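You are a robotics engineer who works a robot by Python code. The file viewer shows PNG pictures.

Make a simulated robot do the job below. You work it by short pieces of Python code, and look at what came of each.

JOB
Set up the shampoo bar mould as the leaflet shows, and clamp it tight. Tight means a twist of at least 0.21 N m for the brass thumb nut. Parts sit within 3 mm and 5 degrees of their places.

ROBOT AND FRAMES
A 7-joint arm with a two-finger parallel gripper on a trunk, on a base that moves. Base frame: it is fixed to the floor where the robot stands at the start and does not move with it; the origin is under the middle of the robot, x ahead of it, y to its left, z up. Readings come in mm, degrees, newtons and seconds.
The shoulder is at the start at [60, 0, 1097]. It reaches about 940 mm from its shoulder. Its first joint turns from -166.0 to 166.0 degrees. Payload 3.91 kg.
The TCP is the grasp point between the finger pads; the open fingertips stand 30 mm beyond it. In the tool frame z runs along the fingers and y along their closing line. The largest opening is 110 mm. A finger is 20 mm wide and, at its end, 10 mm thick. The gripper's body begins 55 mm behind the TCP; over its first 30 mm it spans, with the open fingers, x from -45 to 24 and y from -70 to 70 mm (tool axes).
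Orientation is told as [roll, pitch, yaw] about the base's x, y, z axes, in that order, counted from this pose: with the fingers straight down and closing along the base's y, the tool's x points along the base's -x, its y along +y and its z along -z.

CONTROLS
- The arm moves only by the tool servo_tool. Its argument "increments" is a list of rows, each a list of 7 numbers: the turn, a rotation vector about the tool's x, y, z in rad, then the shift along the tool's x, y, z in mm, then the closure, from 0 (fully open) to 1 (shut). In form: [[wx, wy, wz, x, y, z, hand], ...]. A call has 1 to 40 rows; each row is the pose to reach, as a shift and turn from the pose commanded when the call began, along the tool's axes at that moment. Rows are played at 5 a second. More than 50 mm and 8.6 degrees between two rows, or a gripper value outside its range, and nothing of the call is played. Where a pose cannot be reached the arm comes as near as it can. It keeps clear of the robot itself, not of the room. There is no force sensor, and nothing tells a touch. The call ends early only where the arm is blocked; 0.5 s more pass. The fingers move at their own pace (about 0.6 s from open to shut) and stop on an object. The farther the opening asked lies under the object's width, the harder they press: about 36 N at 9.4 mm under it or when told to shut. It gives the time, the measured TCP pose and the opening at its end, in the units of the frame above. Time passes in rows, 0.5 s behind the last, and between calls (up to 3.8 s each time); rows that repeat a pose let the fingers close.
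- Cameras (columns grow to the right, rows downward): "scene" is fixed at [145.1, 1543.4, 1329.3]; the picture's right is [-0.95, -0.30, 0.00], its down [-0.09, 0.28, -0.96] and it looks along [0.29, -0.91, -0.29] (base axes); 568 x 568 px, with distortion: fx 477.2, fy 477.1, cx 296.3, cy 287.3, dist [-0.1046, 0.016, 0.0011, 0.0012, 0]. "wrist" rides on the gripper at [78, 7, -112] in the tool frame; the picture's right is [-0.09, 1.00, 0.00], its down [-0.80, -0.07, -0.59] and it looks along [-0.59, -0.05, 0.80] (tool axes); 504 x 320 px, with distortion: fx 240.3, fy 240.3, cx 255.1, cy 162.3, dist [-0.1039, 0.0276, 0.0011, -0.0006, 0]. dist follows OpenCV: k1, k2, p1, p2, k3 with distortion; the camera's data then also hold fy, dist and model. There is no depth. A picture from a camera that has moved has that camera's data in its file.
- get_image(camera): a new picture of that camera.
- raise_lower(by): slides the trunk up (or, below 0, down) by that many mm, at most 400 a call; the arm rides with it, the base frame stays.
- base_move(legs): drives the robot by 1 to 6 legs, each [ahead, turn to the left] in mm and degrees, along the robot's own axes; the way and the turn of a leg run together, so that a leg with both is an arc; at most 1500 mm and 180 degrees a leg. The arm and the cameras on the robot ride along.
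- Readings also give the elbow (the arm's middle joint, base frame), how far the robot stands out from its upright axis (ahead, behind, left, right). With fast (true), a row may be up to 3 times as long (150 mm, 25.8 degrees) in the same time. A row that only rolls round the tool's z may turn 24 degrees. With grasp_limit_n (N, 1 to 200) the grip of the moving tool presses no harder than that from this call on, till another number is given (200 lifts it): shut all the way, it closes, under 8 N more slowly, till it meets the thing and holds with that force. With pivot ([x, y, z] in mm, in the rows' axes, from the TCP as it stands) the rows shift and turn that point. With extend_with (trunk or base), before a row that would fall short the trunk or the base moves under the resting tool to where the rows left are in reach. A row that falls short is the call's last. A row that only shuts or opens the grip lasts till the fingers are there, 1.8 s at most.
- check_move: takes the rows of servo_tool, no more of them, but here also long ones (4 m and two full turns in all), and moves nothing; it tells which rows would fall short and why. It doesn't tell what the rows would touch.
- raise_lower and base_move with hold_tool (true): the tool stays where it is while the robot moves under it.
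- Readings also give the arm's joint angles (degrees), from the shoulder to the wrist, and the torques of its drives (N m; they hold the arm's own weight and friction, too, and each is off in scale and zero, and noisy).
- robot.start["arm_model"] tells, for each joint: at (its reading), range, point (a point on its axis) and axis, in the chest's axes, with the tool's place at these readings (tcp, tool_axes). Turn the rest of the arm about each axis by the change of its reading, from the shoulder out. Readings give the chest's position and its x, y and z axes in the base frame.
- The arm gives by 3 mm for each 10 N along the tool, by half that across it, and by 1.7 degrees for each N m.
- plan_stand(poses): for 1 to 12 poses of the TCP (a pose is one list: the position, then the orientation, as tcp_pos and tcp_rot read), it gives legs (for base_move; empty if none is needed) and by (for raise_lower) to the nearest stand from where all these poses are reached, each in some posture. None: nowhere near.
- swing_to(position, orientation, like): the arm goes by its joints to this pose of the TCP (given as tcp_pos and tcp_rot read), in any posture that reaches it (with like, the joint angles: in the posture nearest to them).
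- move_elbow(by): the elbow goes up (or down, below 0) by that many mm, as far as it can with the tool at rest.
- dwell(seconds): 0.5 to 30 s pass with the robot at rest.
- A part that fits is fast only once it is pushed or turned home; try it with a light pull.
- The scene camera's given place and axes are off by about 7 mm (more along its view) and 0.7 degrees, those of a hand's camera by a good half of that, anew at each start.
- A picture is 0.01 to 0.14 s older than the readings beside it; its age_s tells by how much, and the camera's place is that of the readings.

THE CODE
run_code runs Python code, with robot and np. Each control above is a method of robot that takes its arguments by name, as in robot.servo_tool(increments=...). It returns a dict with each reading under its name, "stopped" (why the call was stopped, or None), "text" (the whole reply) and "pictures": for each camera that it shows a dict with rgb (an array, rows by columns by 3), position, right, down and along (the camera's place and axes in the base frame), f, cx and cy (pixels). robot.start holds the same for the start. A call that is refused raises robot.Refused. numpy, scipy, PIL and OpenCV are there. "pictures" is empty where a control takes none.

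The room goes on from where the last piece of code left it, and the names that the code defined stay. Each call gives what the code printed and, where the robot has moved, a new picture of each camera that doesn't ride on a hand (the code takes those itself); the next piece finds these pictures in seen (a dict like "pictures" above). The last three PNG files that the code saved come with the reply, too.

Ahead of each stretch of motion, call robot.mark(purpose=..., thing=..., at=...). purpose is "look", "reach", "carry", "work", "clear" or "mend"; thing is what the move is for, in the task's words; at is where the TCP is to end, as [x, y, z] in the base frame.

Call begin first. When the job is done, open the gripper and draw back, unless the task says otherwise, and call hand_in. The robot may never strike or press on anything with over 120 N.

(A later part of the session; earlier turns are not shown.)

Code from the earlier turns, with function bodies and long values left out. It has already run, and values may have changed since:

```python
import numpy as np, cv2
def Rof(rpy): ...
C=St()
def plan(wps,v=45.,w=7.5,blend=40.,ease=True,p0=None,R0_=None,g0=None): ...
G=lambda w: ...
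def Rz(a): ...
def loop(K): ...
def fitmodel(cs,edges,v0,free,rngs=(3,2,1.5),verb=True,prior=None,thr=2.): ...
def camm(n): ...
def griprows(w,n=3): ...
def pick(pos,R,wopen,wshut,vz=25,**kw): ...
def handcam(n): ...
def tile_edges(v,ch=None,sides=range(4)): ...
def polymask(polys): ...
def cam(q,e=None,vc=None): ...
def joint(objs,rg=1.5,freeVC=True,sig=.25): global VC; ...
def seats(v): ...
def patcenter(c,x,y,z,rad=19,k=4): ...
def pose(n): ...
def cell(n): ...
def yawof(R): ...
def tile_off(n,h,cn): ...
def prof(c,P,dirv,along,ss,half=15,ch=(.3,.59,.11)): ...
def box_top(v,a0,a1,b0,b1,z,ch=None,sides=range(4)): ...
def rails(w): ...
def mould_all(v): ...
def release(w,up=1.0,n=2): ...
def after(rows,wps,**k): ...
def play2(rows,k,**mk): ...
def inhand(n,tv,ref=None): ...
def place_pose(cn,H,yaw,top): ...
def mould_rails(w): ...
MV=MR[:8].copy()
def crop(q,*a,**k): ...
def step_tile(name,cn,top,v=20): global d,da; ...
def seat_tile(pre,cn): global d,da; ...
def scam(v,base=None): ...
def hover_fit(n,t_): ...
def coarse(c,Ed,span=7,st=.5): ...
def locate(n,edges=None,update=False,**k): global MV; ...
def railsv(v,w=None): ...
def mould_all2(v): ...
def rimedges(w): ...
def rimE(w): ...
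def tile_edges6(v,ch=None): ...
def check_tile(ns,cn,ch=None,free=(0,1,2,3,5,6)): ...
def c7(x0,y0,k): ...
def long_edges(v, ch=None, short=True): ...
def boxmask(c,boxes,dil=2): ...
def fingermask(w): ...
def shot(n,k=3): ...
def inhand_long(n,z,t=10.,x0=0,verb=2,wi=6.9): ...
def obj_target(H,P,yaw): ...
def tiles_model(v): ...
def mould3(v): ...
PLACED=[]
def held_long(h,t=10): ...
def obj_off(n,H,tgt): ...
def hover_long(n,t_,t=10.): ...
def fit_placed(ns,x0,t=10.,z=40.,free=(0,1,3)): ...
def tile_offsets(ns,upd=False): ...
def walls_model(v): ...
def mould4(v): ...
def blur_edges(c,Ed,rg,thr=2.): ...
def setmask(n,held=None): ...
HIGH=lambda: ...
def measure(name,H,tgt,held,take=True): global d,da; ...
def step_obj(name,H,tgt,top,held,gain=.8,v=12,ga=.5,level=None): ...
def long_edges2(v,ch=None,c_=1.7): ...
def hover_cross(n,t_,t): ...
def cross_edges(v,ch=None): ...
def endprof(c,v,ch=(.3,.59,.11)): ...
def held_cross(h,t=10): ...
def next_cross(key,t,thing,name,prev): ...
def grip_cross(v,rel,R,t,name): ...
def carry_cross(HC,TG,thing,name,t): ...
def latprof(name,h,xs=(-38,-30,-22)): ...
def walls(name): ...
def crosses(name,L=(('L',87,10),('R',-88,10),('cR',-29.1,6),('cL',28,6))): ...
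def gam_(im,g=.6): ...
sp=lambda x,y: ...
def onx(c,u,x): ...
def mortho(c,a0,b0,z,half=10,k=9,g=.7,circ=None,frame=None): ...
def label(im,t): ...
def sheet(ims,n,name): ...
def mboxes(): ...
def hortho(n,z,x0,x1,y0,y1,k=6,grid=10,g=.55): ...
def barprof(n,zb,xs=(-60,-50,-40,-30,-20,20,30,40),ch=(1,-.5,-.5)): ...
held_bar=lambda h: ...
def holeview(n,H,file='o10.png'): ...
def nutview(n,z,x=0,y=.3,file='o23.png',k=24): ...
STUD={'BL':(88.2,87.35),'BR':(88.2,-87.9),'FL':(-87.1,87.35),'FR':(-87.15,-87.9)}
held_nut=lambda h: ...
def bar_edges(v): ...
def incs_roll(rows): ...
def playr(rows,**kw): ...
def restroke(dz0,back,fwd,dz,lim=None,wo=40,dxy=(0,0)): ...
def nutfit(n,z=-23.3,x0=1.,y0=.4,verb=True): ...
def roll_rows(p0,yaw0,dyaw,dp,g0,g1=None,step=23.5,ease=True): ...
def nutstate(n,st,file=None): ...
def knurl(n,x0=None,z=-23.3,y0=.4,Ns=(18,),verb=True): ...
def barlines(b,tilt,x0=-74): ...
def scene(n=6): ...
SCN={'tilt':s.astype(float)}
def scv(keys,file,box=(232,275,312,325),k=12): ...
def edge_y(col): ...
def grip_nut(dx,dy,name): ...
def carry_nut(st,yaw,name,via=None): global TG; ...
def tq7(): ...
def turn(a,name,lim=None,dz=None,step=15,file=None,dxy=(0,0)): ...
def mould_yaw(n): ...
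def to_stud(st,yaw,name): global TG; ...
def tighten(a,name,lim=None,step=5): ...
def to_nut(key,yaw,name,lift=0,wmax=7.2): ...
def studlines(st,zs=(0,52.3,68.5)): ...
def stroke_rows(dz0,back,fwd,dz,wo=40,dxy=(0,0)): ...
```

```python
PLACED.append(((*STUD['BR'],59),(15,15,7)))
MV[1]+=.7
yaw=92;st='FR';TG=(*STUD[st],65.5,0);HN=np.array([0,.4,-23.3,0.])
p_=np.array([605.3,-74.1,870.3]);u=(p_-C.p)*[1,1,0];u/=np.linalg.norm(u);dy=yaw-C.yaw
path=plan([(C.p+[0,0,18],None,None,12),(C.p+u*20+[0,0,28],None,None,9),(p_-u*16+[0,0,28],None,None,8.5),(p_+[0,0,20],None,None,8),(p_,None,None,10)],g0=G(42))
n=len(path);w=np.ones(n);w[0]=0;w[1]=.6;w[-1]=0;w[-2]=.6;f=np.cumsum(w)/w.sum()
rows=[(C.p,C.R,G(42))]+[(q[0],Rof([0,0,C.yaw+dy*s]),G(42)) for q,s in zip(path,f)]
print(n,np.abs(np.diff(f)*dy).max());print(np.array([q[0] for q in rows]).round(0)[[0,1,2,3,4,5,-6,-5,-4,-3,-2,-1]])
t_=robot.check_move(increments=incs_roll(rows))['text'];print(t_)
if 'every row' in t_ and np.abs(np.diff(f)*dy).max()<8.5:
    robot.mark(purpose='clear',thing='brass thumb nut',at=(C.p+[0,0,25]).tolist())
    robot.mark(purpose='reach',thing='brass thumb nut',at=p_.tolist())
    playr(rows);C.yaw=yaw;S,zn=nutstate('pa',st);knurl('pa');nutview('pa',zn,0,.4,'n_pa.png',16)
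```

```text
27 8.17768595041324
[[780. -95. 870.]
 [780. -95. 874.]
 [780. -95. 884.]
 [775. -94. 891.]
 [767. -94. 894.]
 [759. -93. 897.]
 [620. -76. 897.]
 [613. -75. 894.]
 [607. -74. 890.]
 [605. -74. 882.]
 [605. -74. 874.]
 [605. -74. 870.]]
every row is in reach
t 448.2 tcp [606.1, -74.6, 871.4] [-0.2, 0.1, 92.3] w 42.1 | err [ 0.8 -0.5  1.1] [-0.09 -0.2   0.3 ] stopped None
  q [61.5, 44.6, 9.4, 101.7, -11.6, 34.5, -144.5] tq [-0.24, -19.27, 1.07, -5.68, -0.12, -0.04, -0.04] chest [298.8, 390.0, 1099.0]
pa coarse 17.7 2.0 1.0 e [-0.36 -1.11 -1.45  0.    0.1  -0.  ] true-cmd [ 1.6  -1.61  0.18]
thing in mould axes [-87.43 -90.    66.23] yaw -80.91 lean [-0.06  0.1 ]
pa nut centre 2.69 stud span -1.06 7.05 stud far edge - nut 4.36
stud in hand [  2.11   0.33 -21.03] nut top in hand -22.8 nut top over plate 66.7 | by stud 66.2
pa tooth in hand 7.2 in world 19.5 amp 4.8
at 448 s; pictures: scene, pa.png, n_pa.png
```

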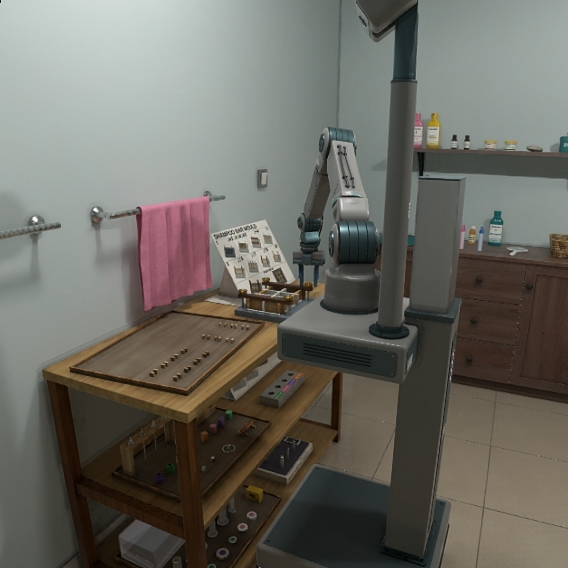

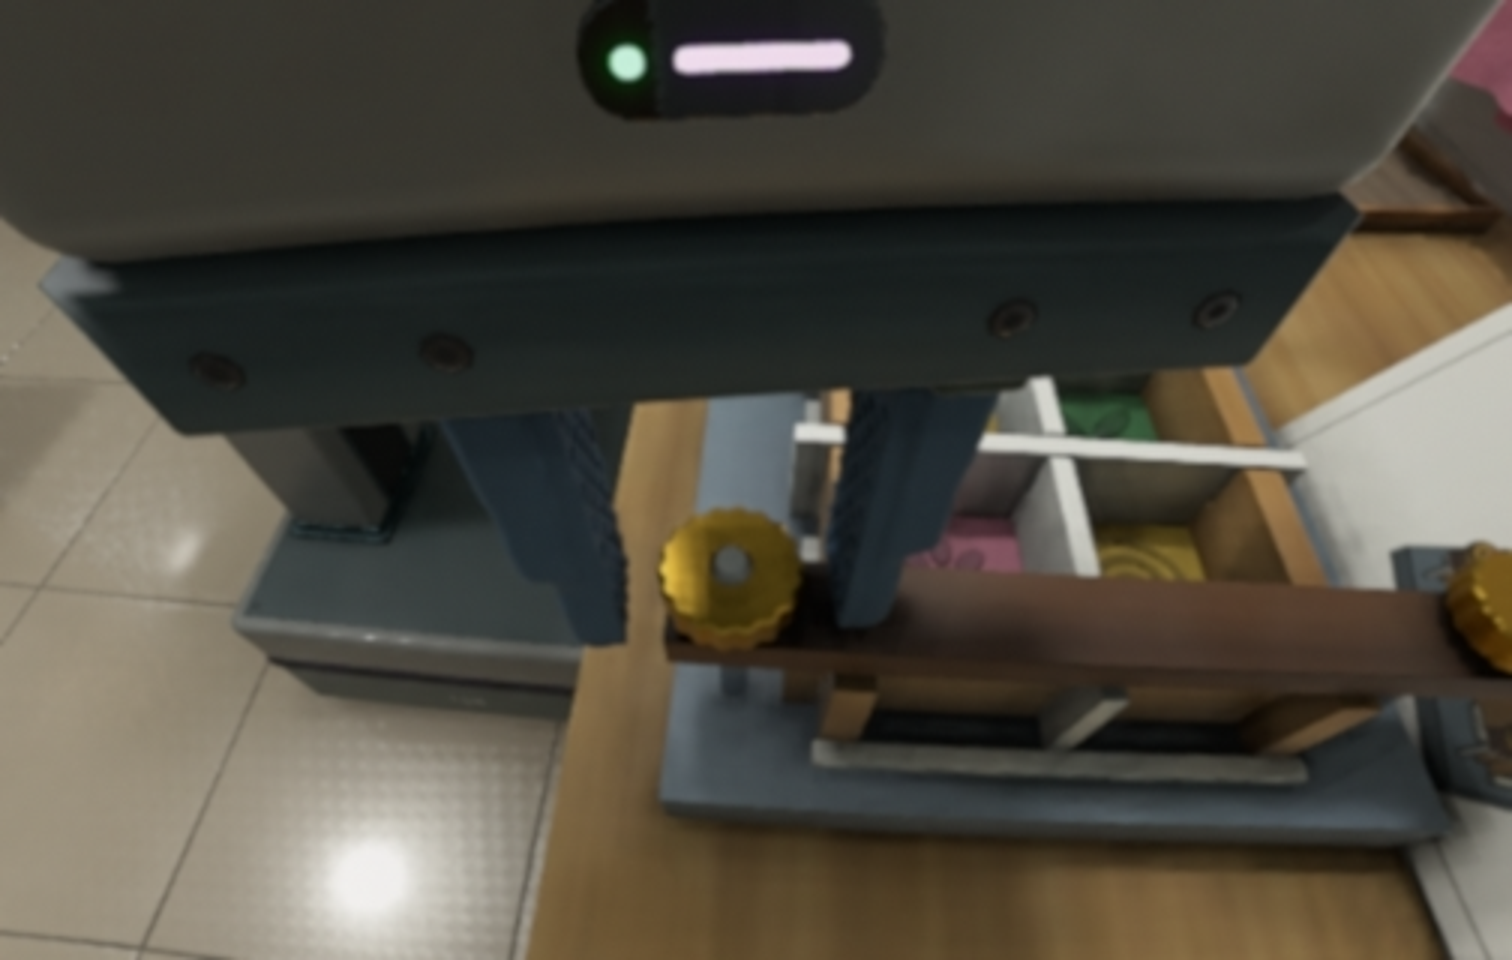

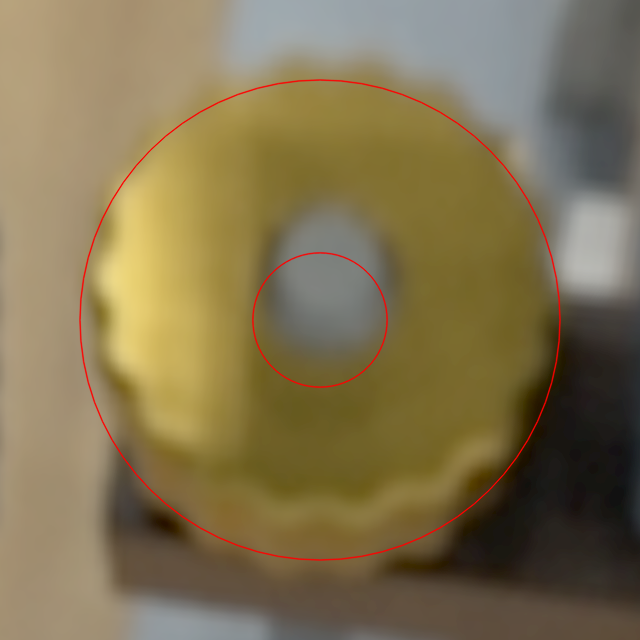

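```python
robot.mark(purpose='work',thing='brass thumb nut',at=(C.p-[0,0,1]).tolist())
p0=C.p+Rz(92)@[1.7,-.2,0]+[0,0,.3]
rows=[(p0,Rof([0,0,91]),G(36)),(p0,Rof([0,0,91]),1.),(p0,Rof([0,0,91]),1.)]+roll_rows(p0,91,-150,[0,0,-.5],1.,step=20)
playr(rows,grasp_limit_n=200);C.yaw=-59
shot('pb');print(mould_yaw('pb'));knurl('pb');print('twist',round(C.last['joint torques'][6]+.09,2),C.yaw);nutview('pb',-23.3,0,.4,'n_pb.png',16)
```

```text
t 451.1 tcp [605.9, -72.5, 870.0] [-0.2, -0.2, -58.6] w 28.2 | err [ 0.46 -0.11 -0.1 ] [-0.27  0.07  0.4 ] stopped None
  q [33.7, 47.9, -27.9, 102.2, 33.7, 38.2, -29.3] tq [-1.22, -19.21, -1.98, -5.22, 0.32, 0.73, 0.06] chest [299.5, 390.2, 1100.4]
pb coarse 14.3 -2.0 1.5 e [ 1.32 -0.96 -0.33  0.    0.06  0.01] true-cmd [ 0.95 -0.69 -0.26]
[-2.45  2.39  2.18]
pb tooth in hand 7.7 in world 9.1 amp 0.5
twist 0.15 -59
at 451 s; pictures: scene, pb.png, n_pb.png
```

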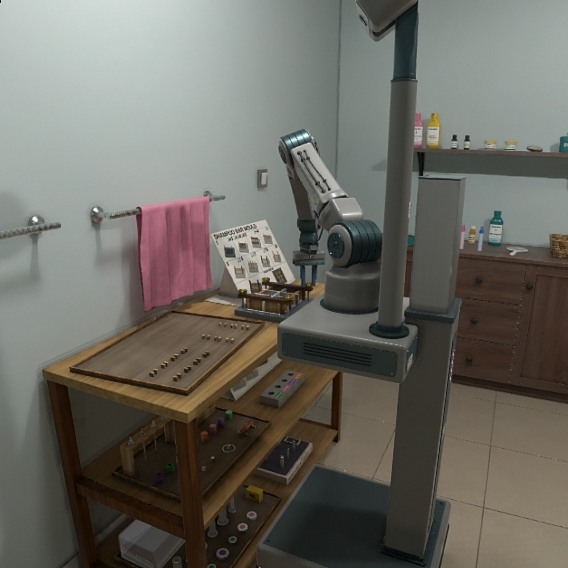

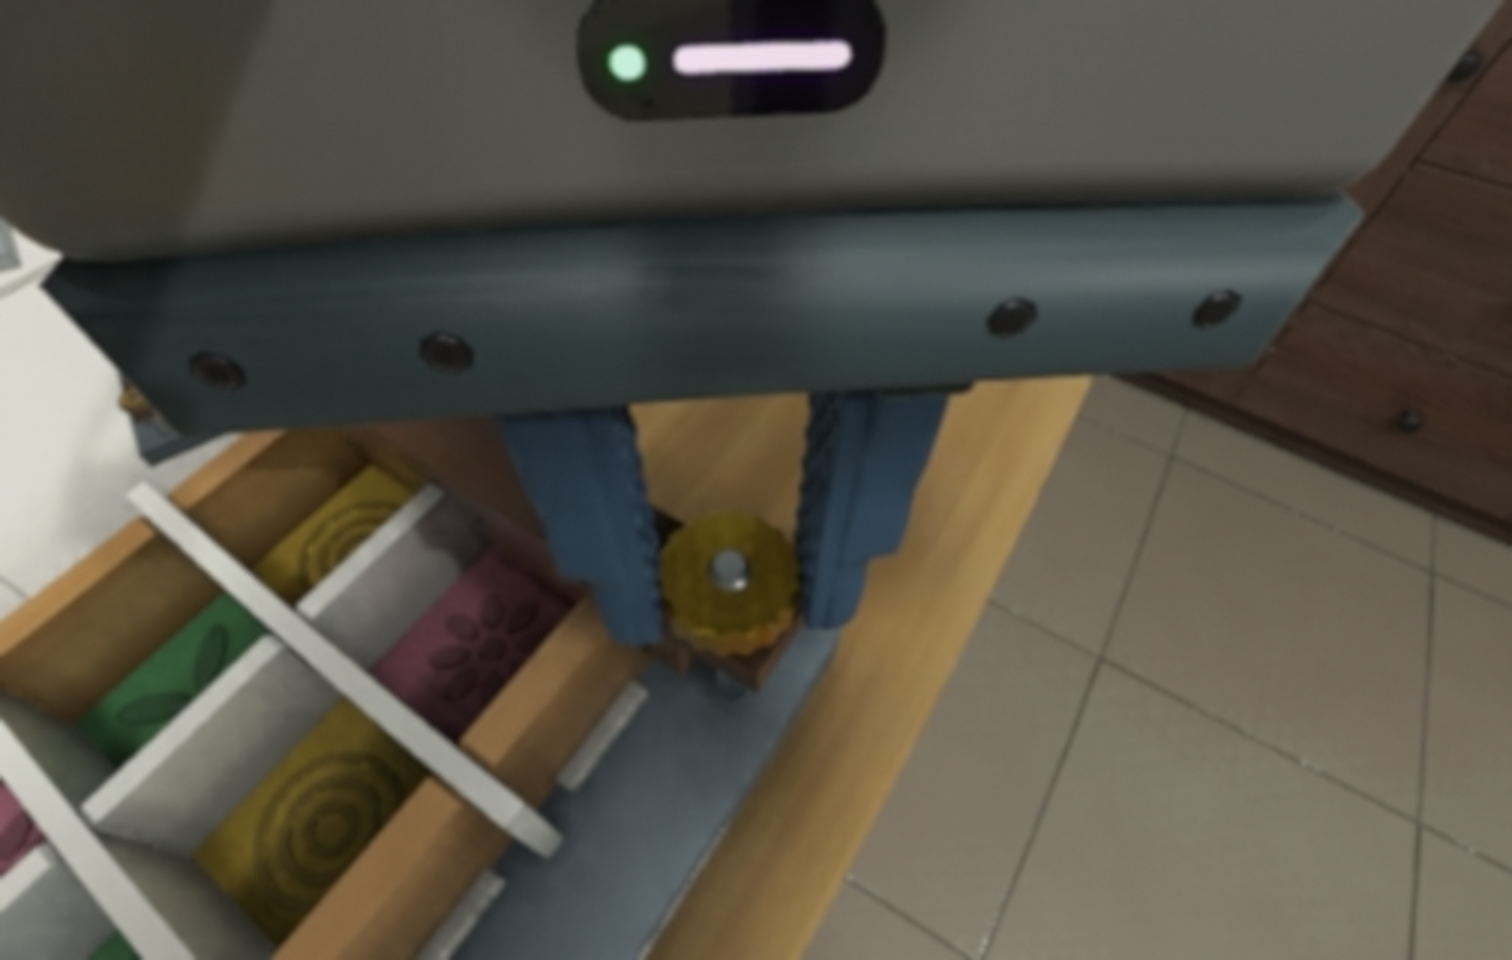

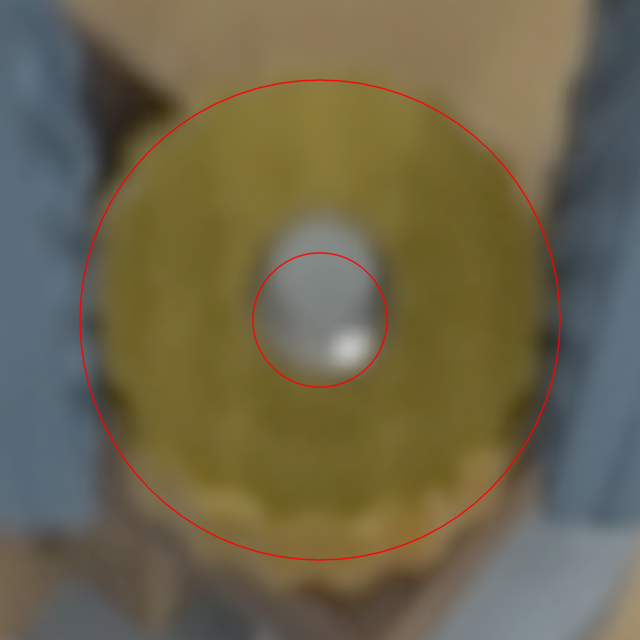

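```python
crop('pb',0,380,1000,960,4,'m_pb.png',[e[:2] for e in mould4(MV)],gam=.6)
SCN['FR3']=scene();scv(['BR2','FR3'],'sc_p1.png',box=(228,272,322,322),k=12)
```

```text
at 451 s; pictures: m_pb.png, sc_p1.png
```

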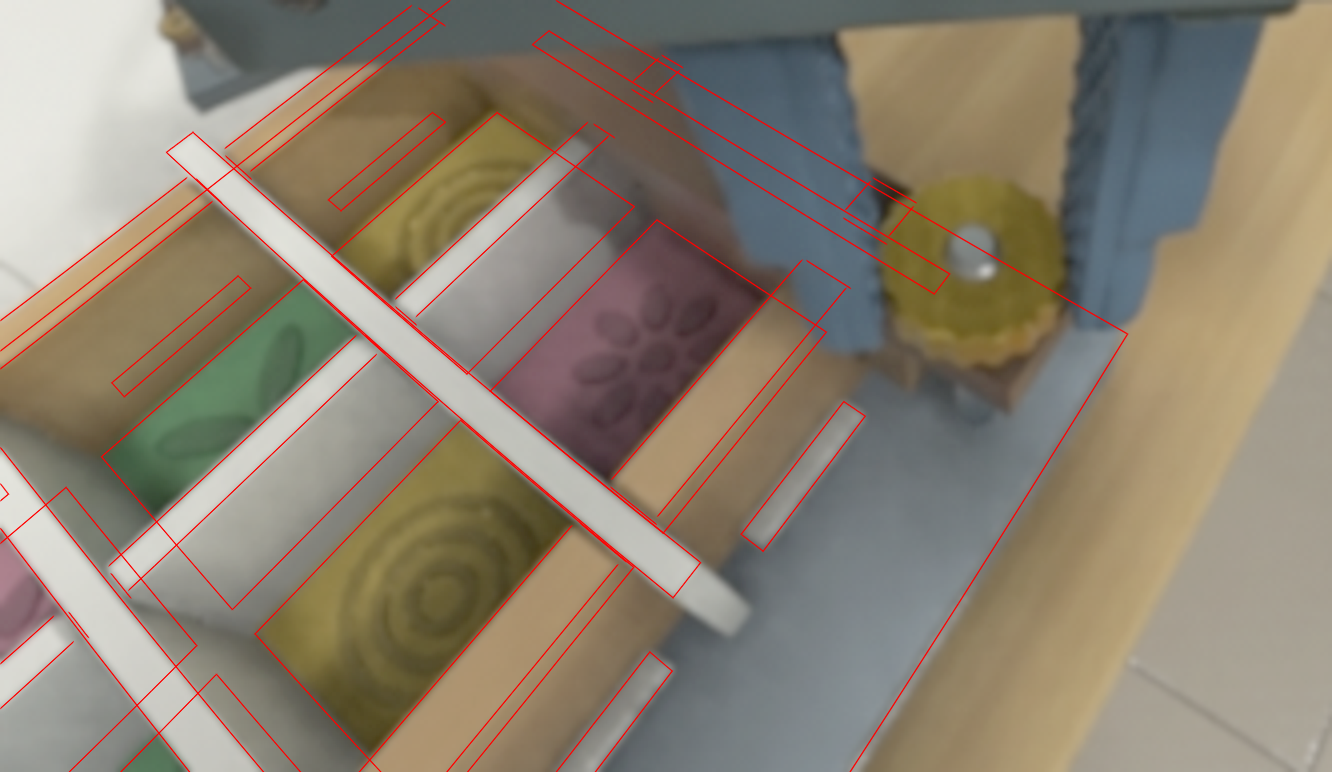

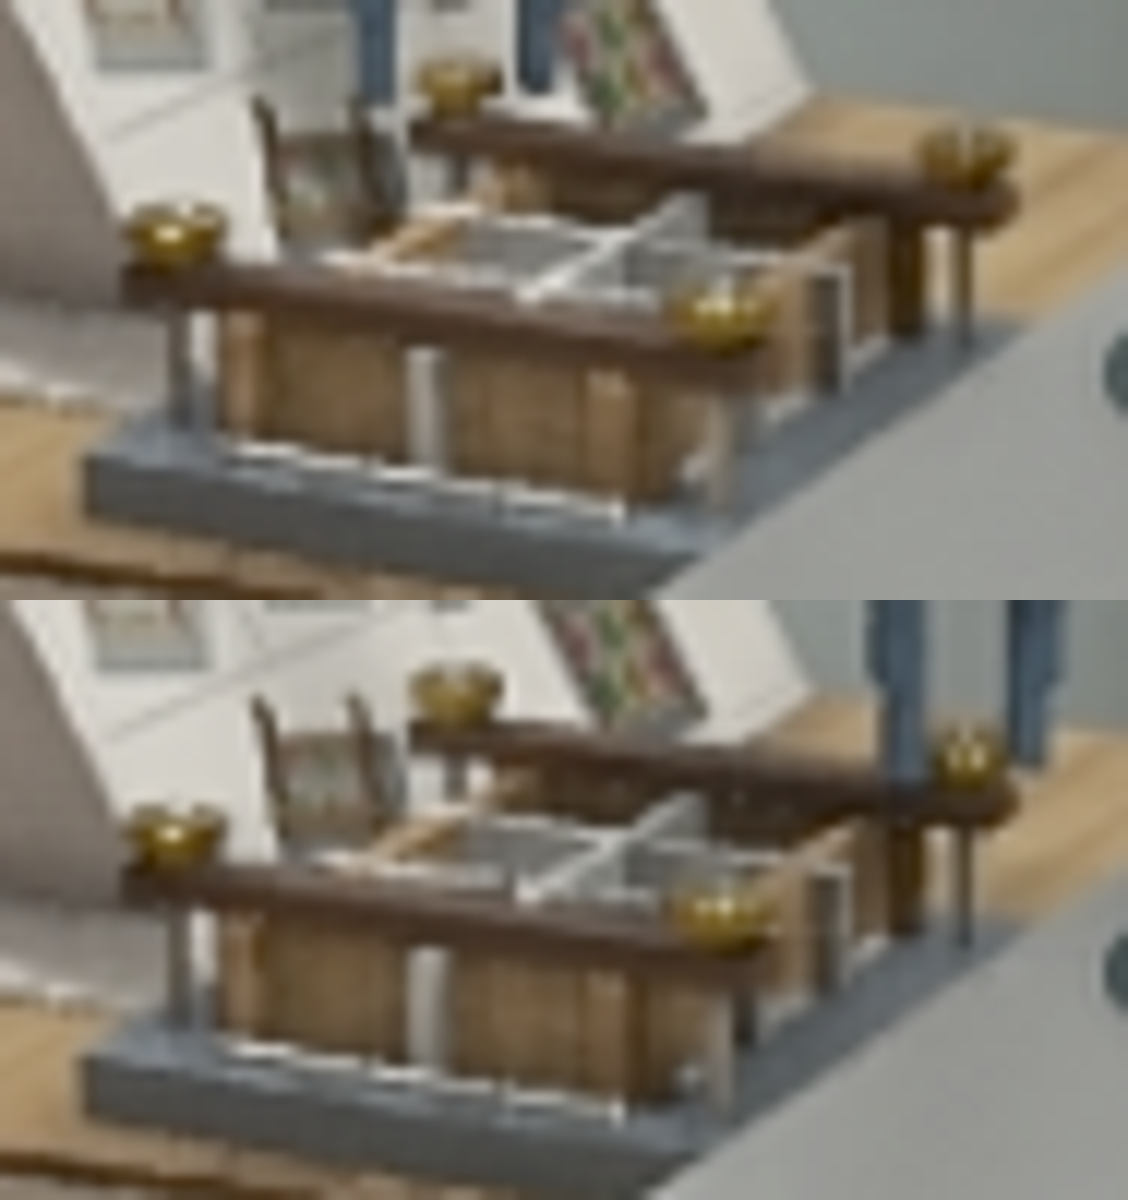

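```python
r=tighten(40,'pc',step=7.5);nutview('pc',-23.3,0,.4,'n_pc.png',16)
```

```text
t 452.6 tcp [606.1, -72.6, 869.9] [-0.2, -0.1, -98.7] w 28.2 | err [ 0.66 -0.21 -0.06] [-0.07  0.21  0.3 ] stopped None
  q [28.0, 50.8, -36.2, 101.9, 42.8, 42.1, 4.2] tq [-1.47, -19.05, -2.76, -5.01, 0.42, 0.78, 0.09] chest [299.5, 390.1, 1100.4]
pc coarse 14.9 0.0 0.0 e [ 0.97 -0.09 -0.58  0.01  0.08 -0.05] true-cmd [ 1.6   1.08 -0.45]
mould [ 1.39  0.59 -0.4 ]
pc tooth in hand 9.0 in world 10.2 amp 2.8
twist 0.18
at 453 s; pictures: scene, pc.png, n_pc.png
```

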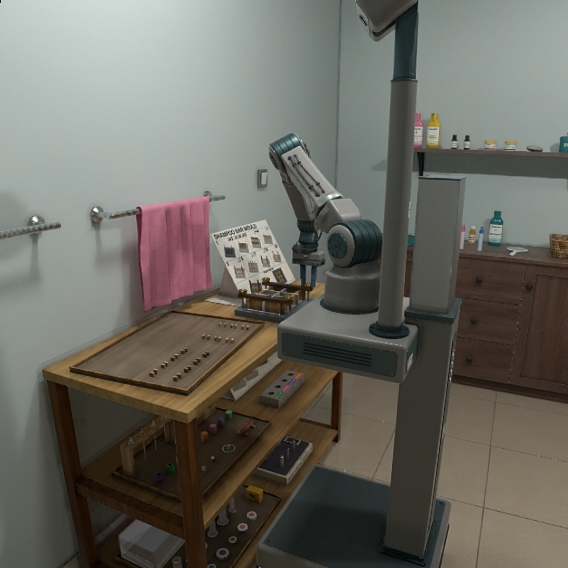

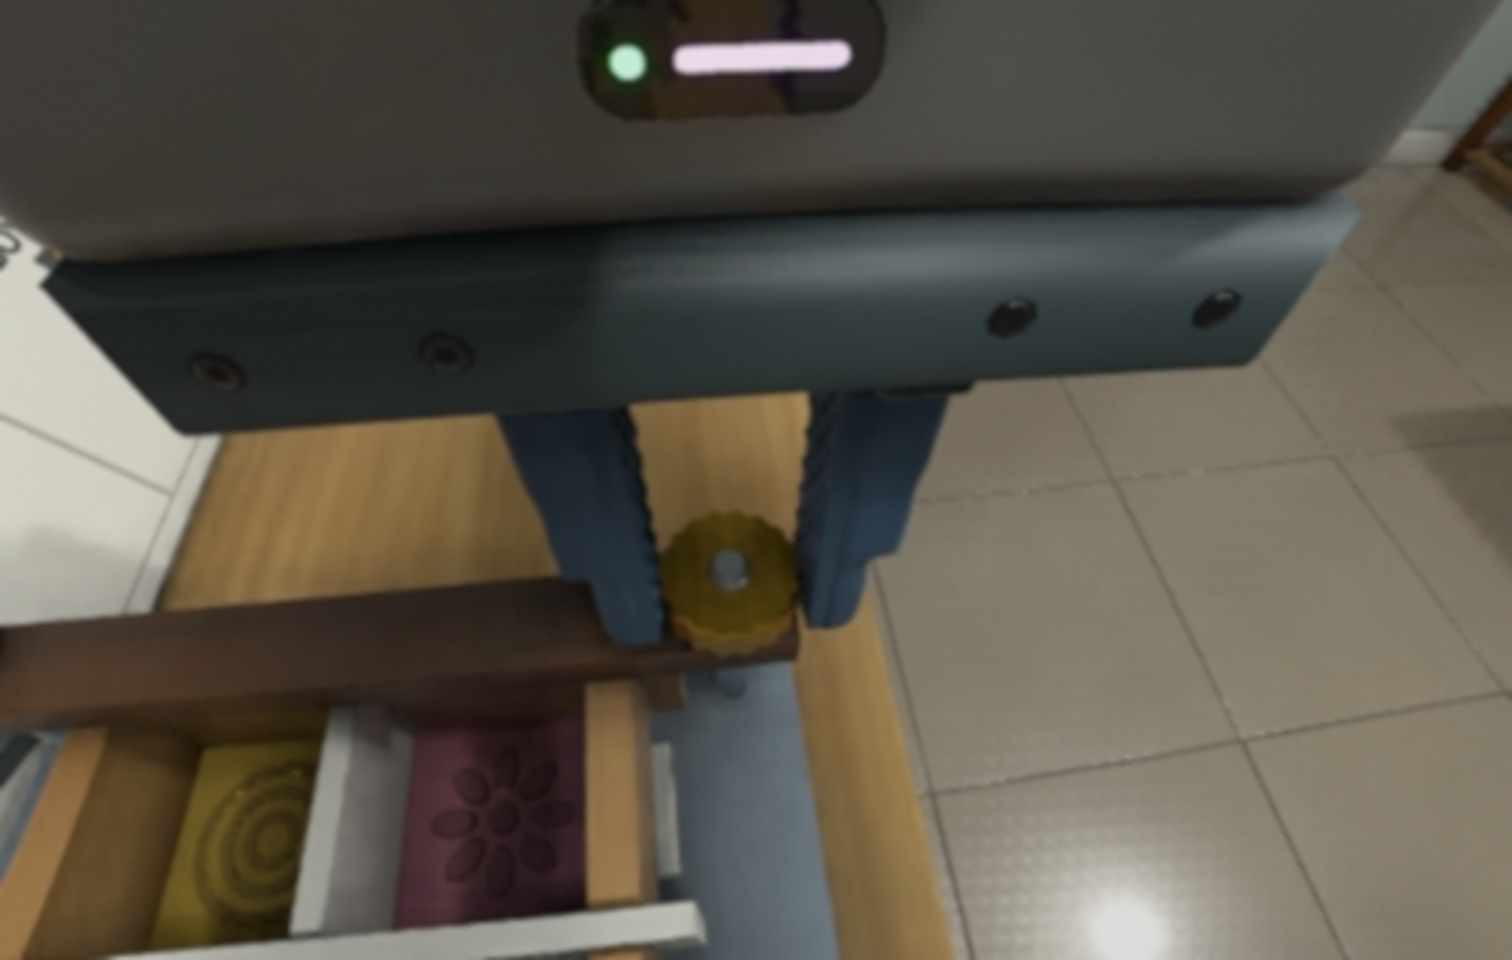

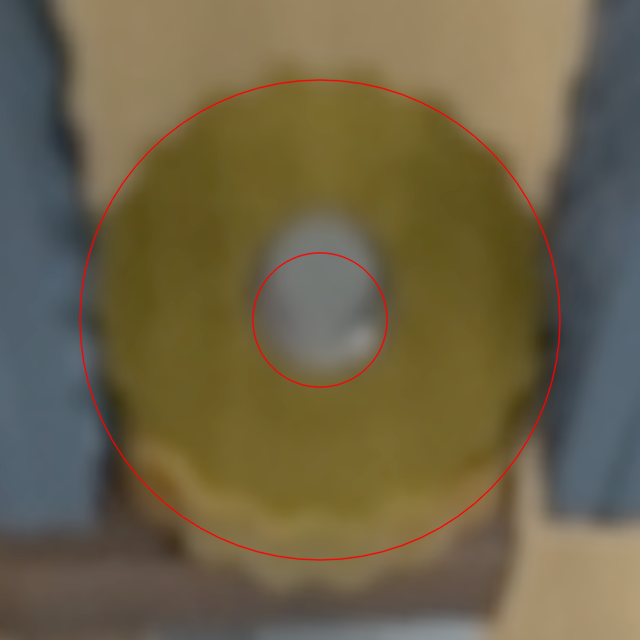

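```python
r=tighten(45,'pd',step=7.5);nutview('pd',-23.3,0,.4,'n_pd.png',16)
```

```text
t 454.1 tcp [605.7, -73.3, 869.1] [-0.2, -0.1, -143.7] w 28.2 | err [ 0.26 -0.91 -0.7 ] [0.1 0.2 0.3] stopped None
  q [21.7, 55.0, -45.9, 102.1, 53.1, 47.4, 42.0] tq [-0.85, -18.53, -4.87, -4.23, 0.24, 0.51, 0.2] chest [299.3, 390.6, 1098.9]
pd coarse 14.8 0.0 3.5 e [ 0.9  -3.5   0.17  0.01  0.    0.03] true-cmd [ 1.6  -1.81  0.06]
mould [ -26.51 -217.99   -0.29]
pd tooth in hand 8.9 in world 5.3 amp 5.0
twist 0.29
at 454 s; pictures: scene, pd.png, n_pd.png
```

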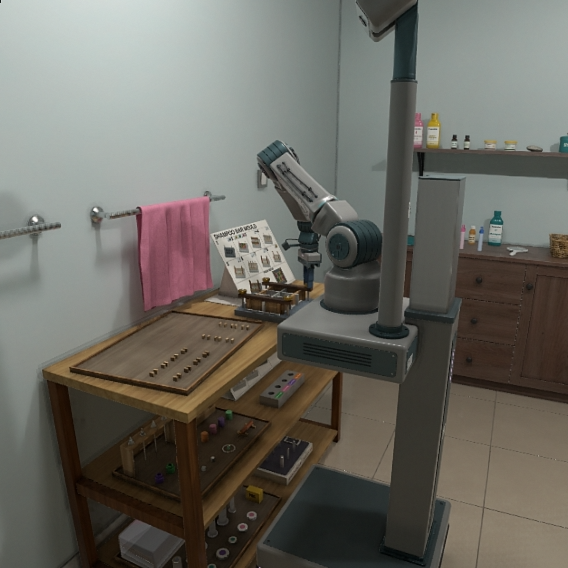

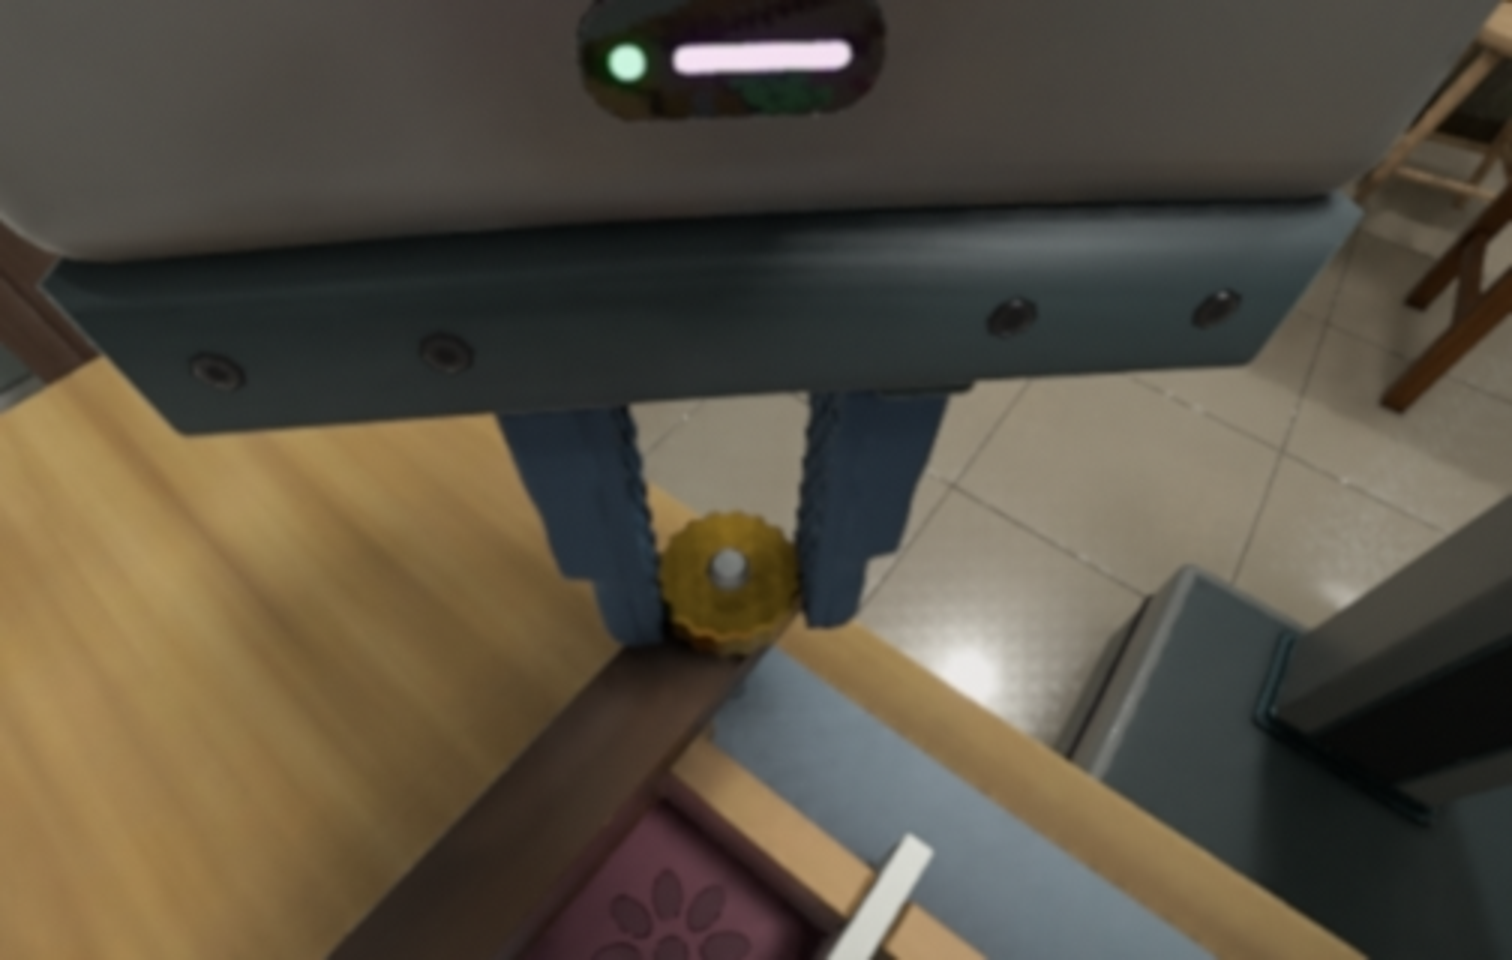

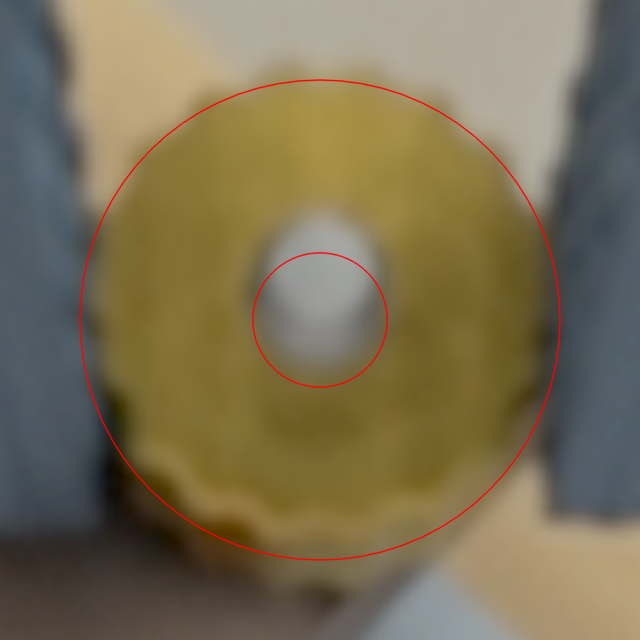

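```python
r=tighten(28,'pe',step=6);nutview('pe',-23.3,0,.4,'n_pe.png',16)
```

```text
t 455.4 tcp [605.6, -73.2, 869.0] [-0.1, 0.1, -171.3] w 28.2 | err [ 0.16 -0.81 -0.71] [ 0.11 -0.08  0.7 ] stopped None
  q [19.2, 57.4, -50.2, 102.1, 57.5, 50.2, 66.9] tq [-0.53, -18.51, -5.96, -4.57, 0.09, 0.29, 0.21] chest [299.1, 390.9, 1098.9]
pe coarse 13.8 0.0 2.0 e [ 0.98 -2.22  0.36  0.05  0.    0.08] true-cmd [ 1.82 -0.6  -0.29]
mould [ 0.79 -0.31 -0.21]
pe tooth in hand 9.2 in world 17.9 amp 3.5
twist 0.3
at 455 s; pictures: scene, pe.png, n_pe.png
```

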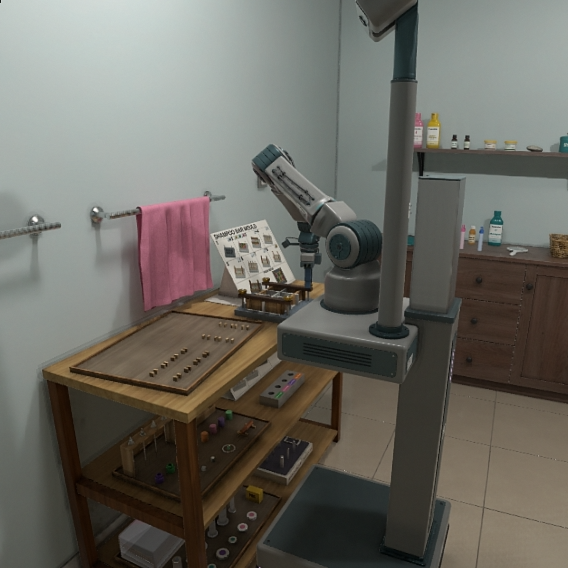

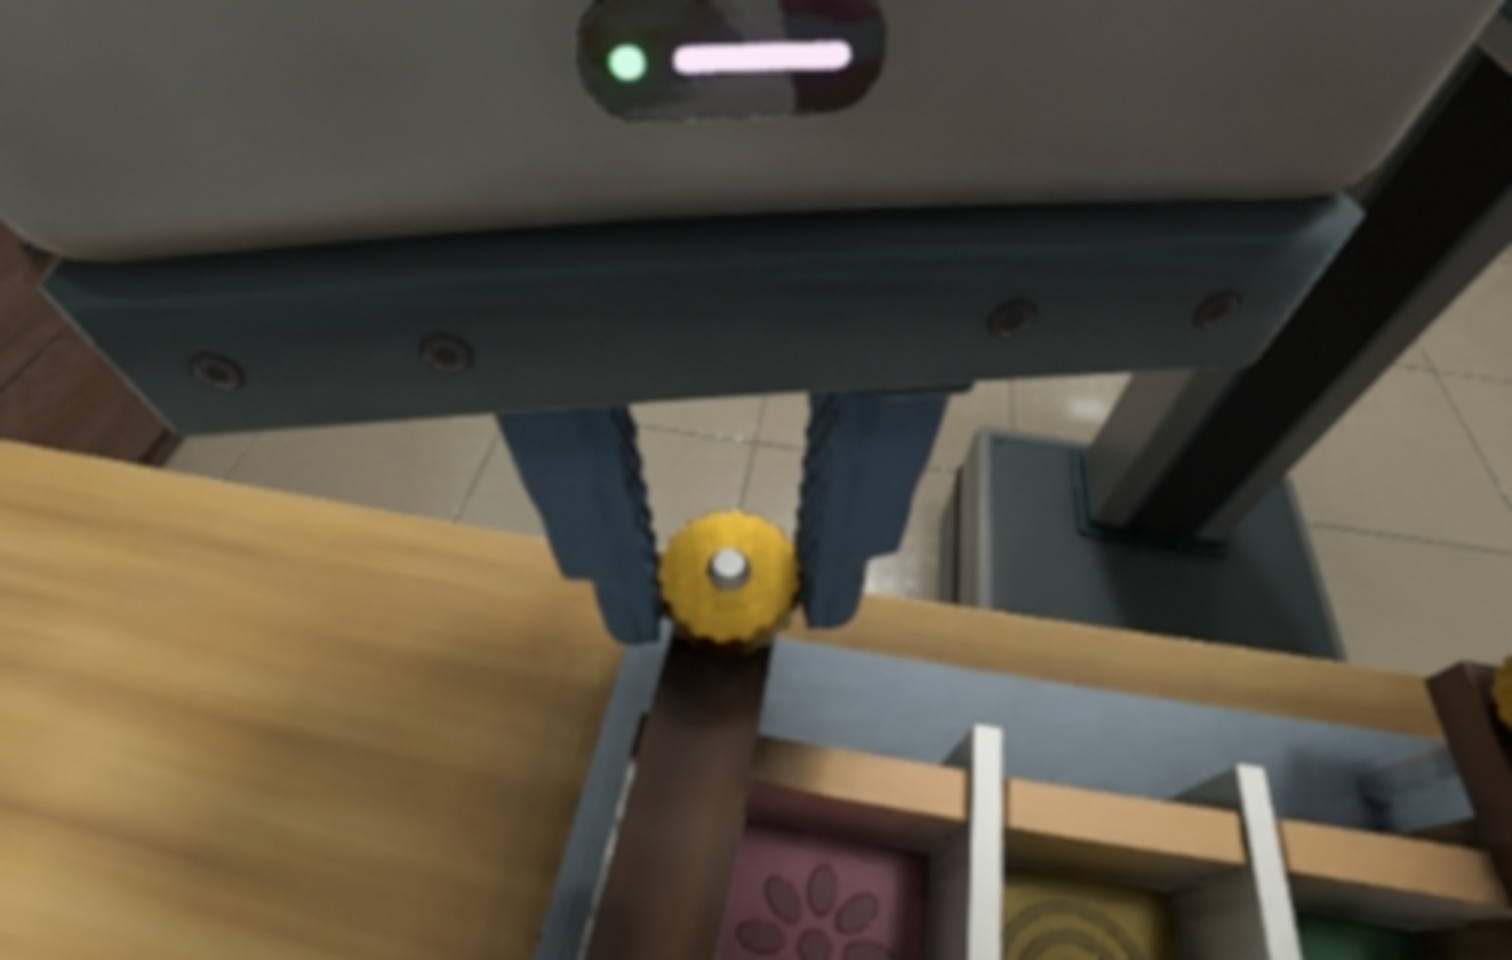

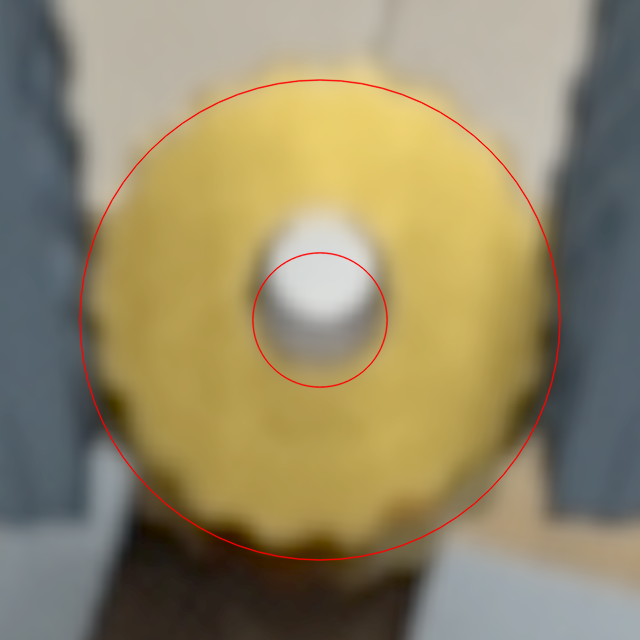

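```python
r=tighten(25,'pf',step=5);nutview('pf',-23.3,0,.4,'n_pf.png',16)
```

```text
t 456.6 tcp [605.6, -73.2, 868.9] [-0.1, 0.0, 163.8] w 28.2 | err [ 0.16 -0.81 -0.72] [ 0.1  -0.03  0.8 ] stopped None
  q [16.6, 60.3, -54.7, 102.2, 62.0, 53.4, 89.3] tq [-0.1, -18.68, -7.13, -4.73, 0.57, 0.09, 0.23] chest [299.0, 390.0, 1097.9]
pf coarse 15.2 0.5 2.0 e [ 0.32 -2.15 -0.06  0.02  0.01  0.15] true-cmd [ 2.03 -0.98 -0.36]
mould [ 0.7  -0.23 -0.22]
pf tooth in hand 9.5 in world 13.4 amp 3.6
twist 0.32
at 457 s; pictures: scene, pf.png, n_pf.png
```

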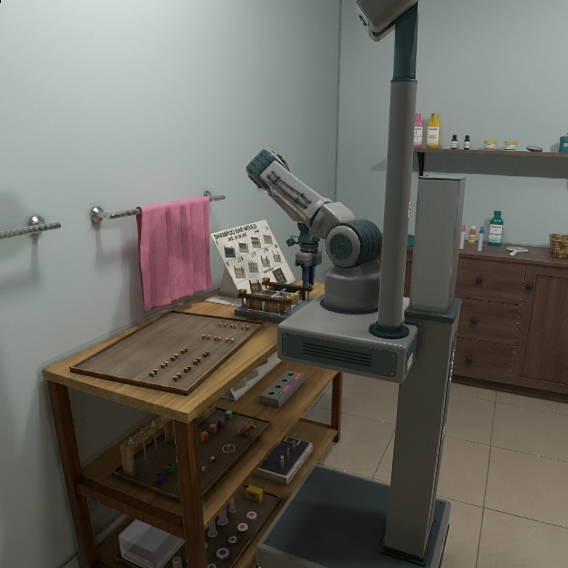

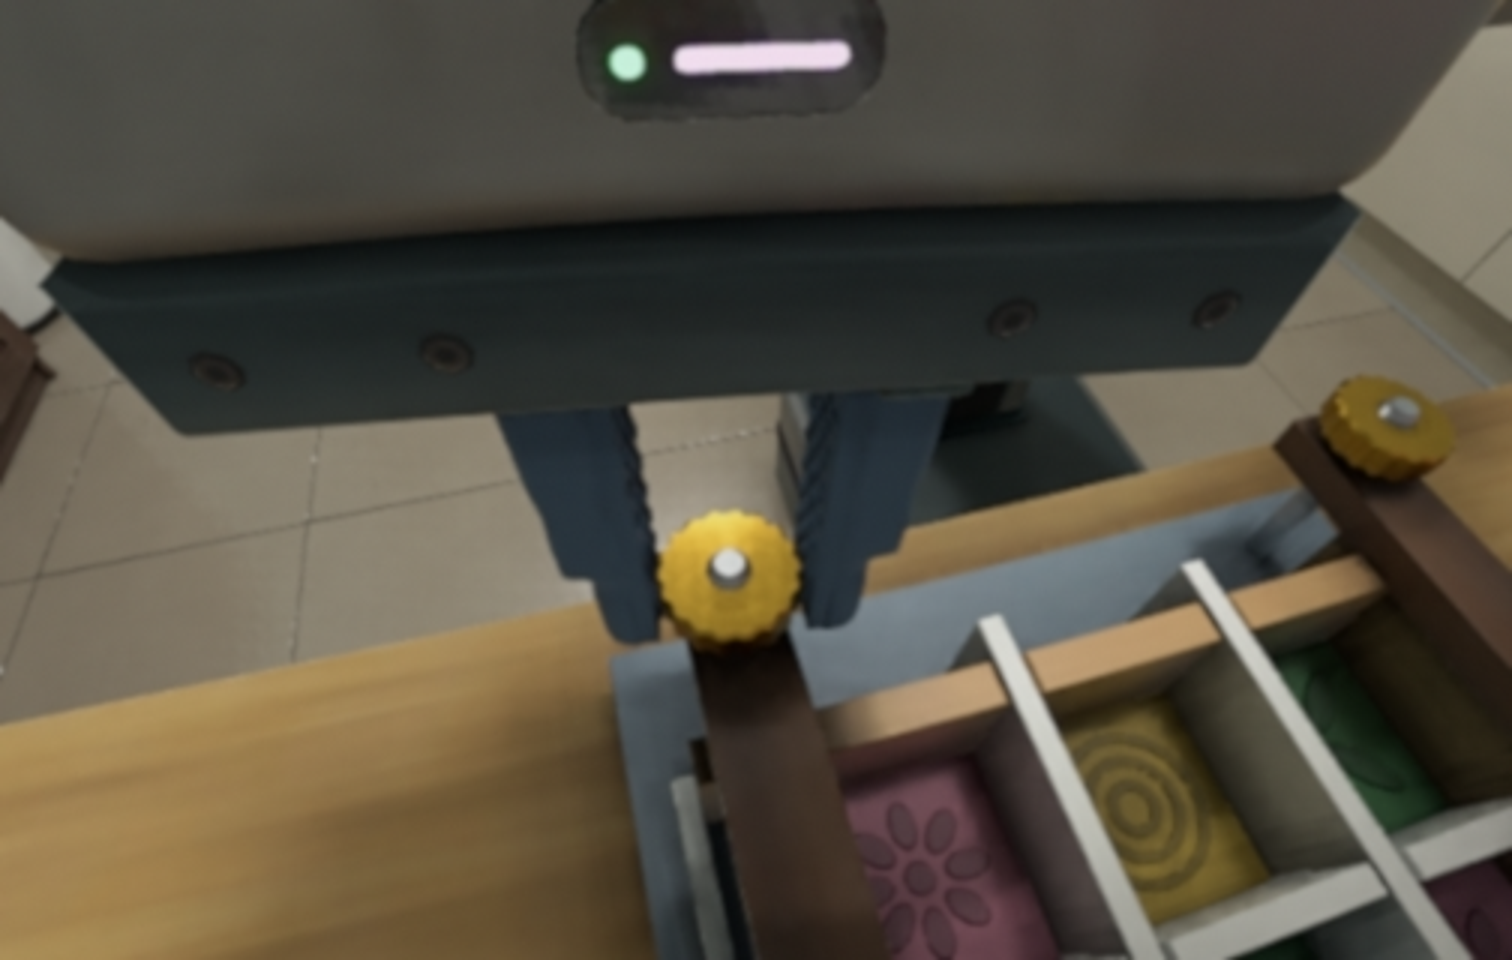

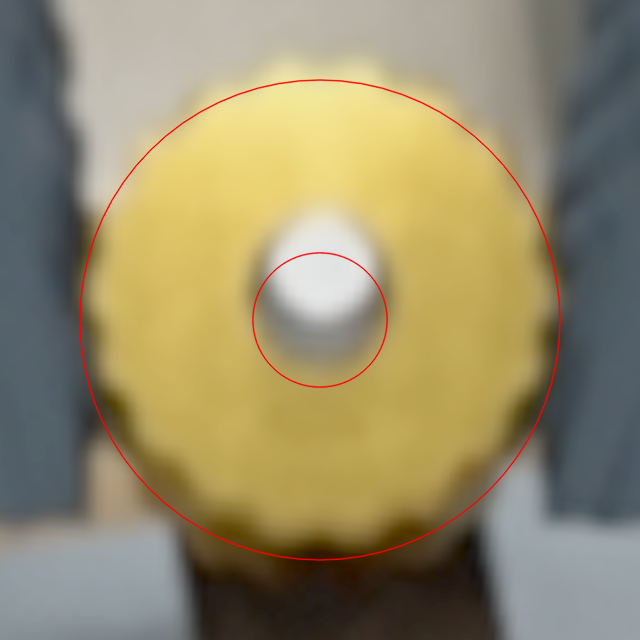

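```python
r=tighten(22,'pg',step=5);nutview('pg',-23.3,0,.4,'n_pg.png',16)
```

```text
t 458.1 tcp [605.6, -73.4, 868.8] [-0.1, 0.1, 141.9] w 28.2 | err [ 0.16 -1.01 -0.74] [ 0.02 -0.14  0.9 ] stopped None
  q [15.2, 62.1, -57.2, 102.1, 64.4, 55.5, 110.0] tq [1.01, -18.55, -7.42, -4.91, 0.4, 0.15, 0.37] chest [298.7, 390.0, 1097.8]
pg coarse 15.3 1.0 1.5 e [ 0.07 -1.9  -0.59 -0.    0.05  0.11] true-cmd [ 2.07 -1.02 -0.79]
mould [ 0.92 -0.47 -0.26]
pg tooth in hand 9.8 in world 11.8 amp 4.0
twist 0.46
at 458 s; pictures: scene, pg.png, n_pg.png
```

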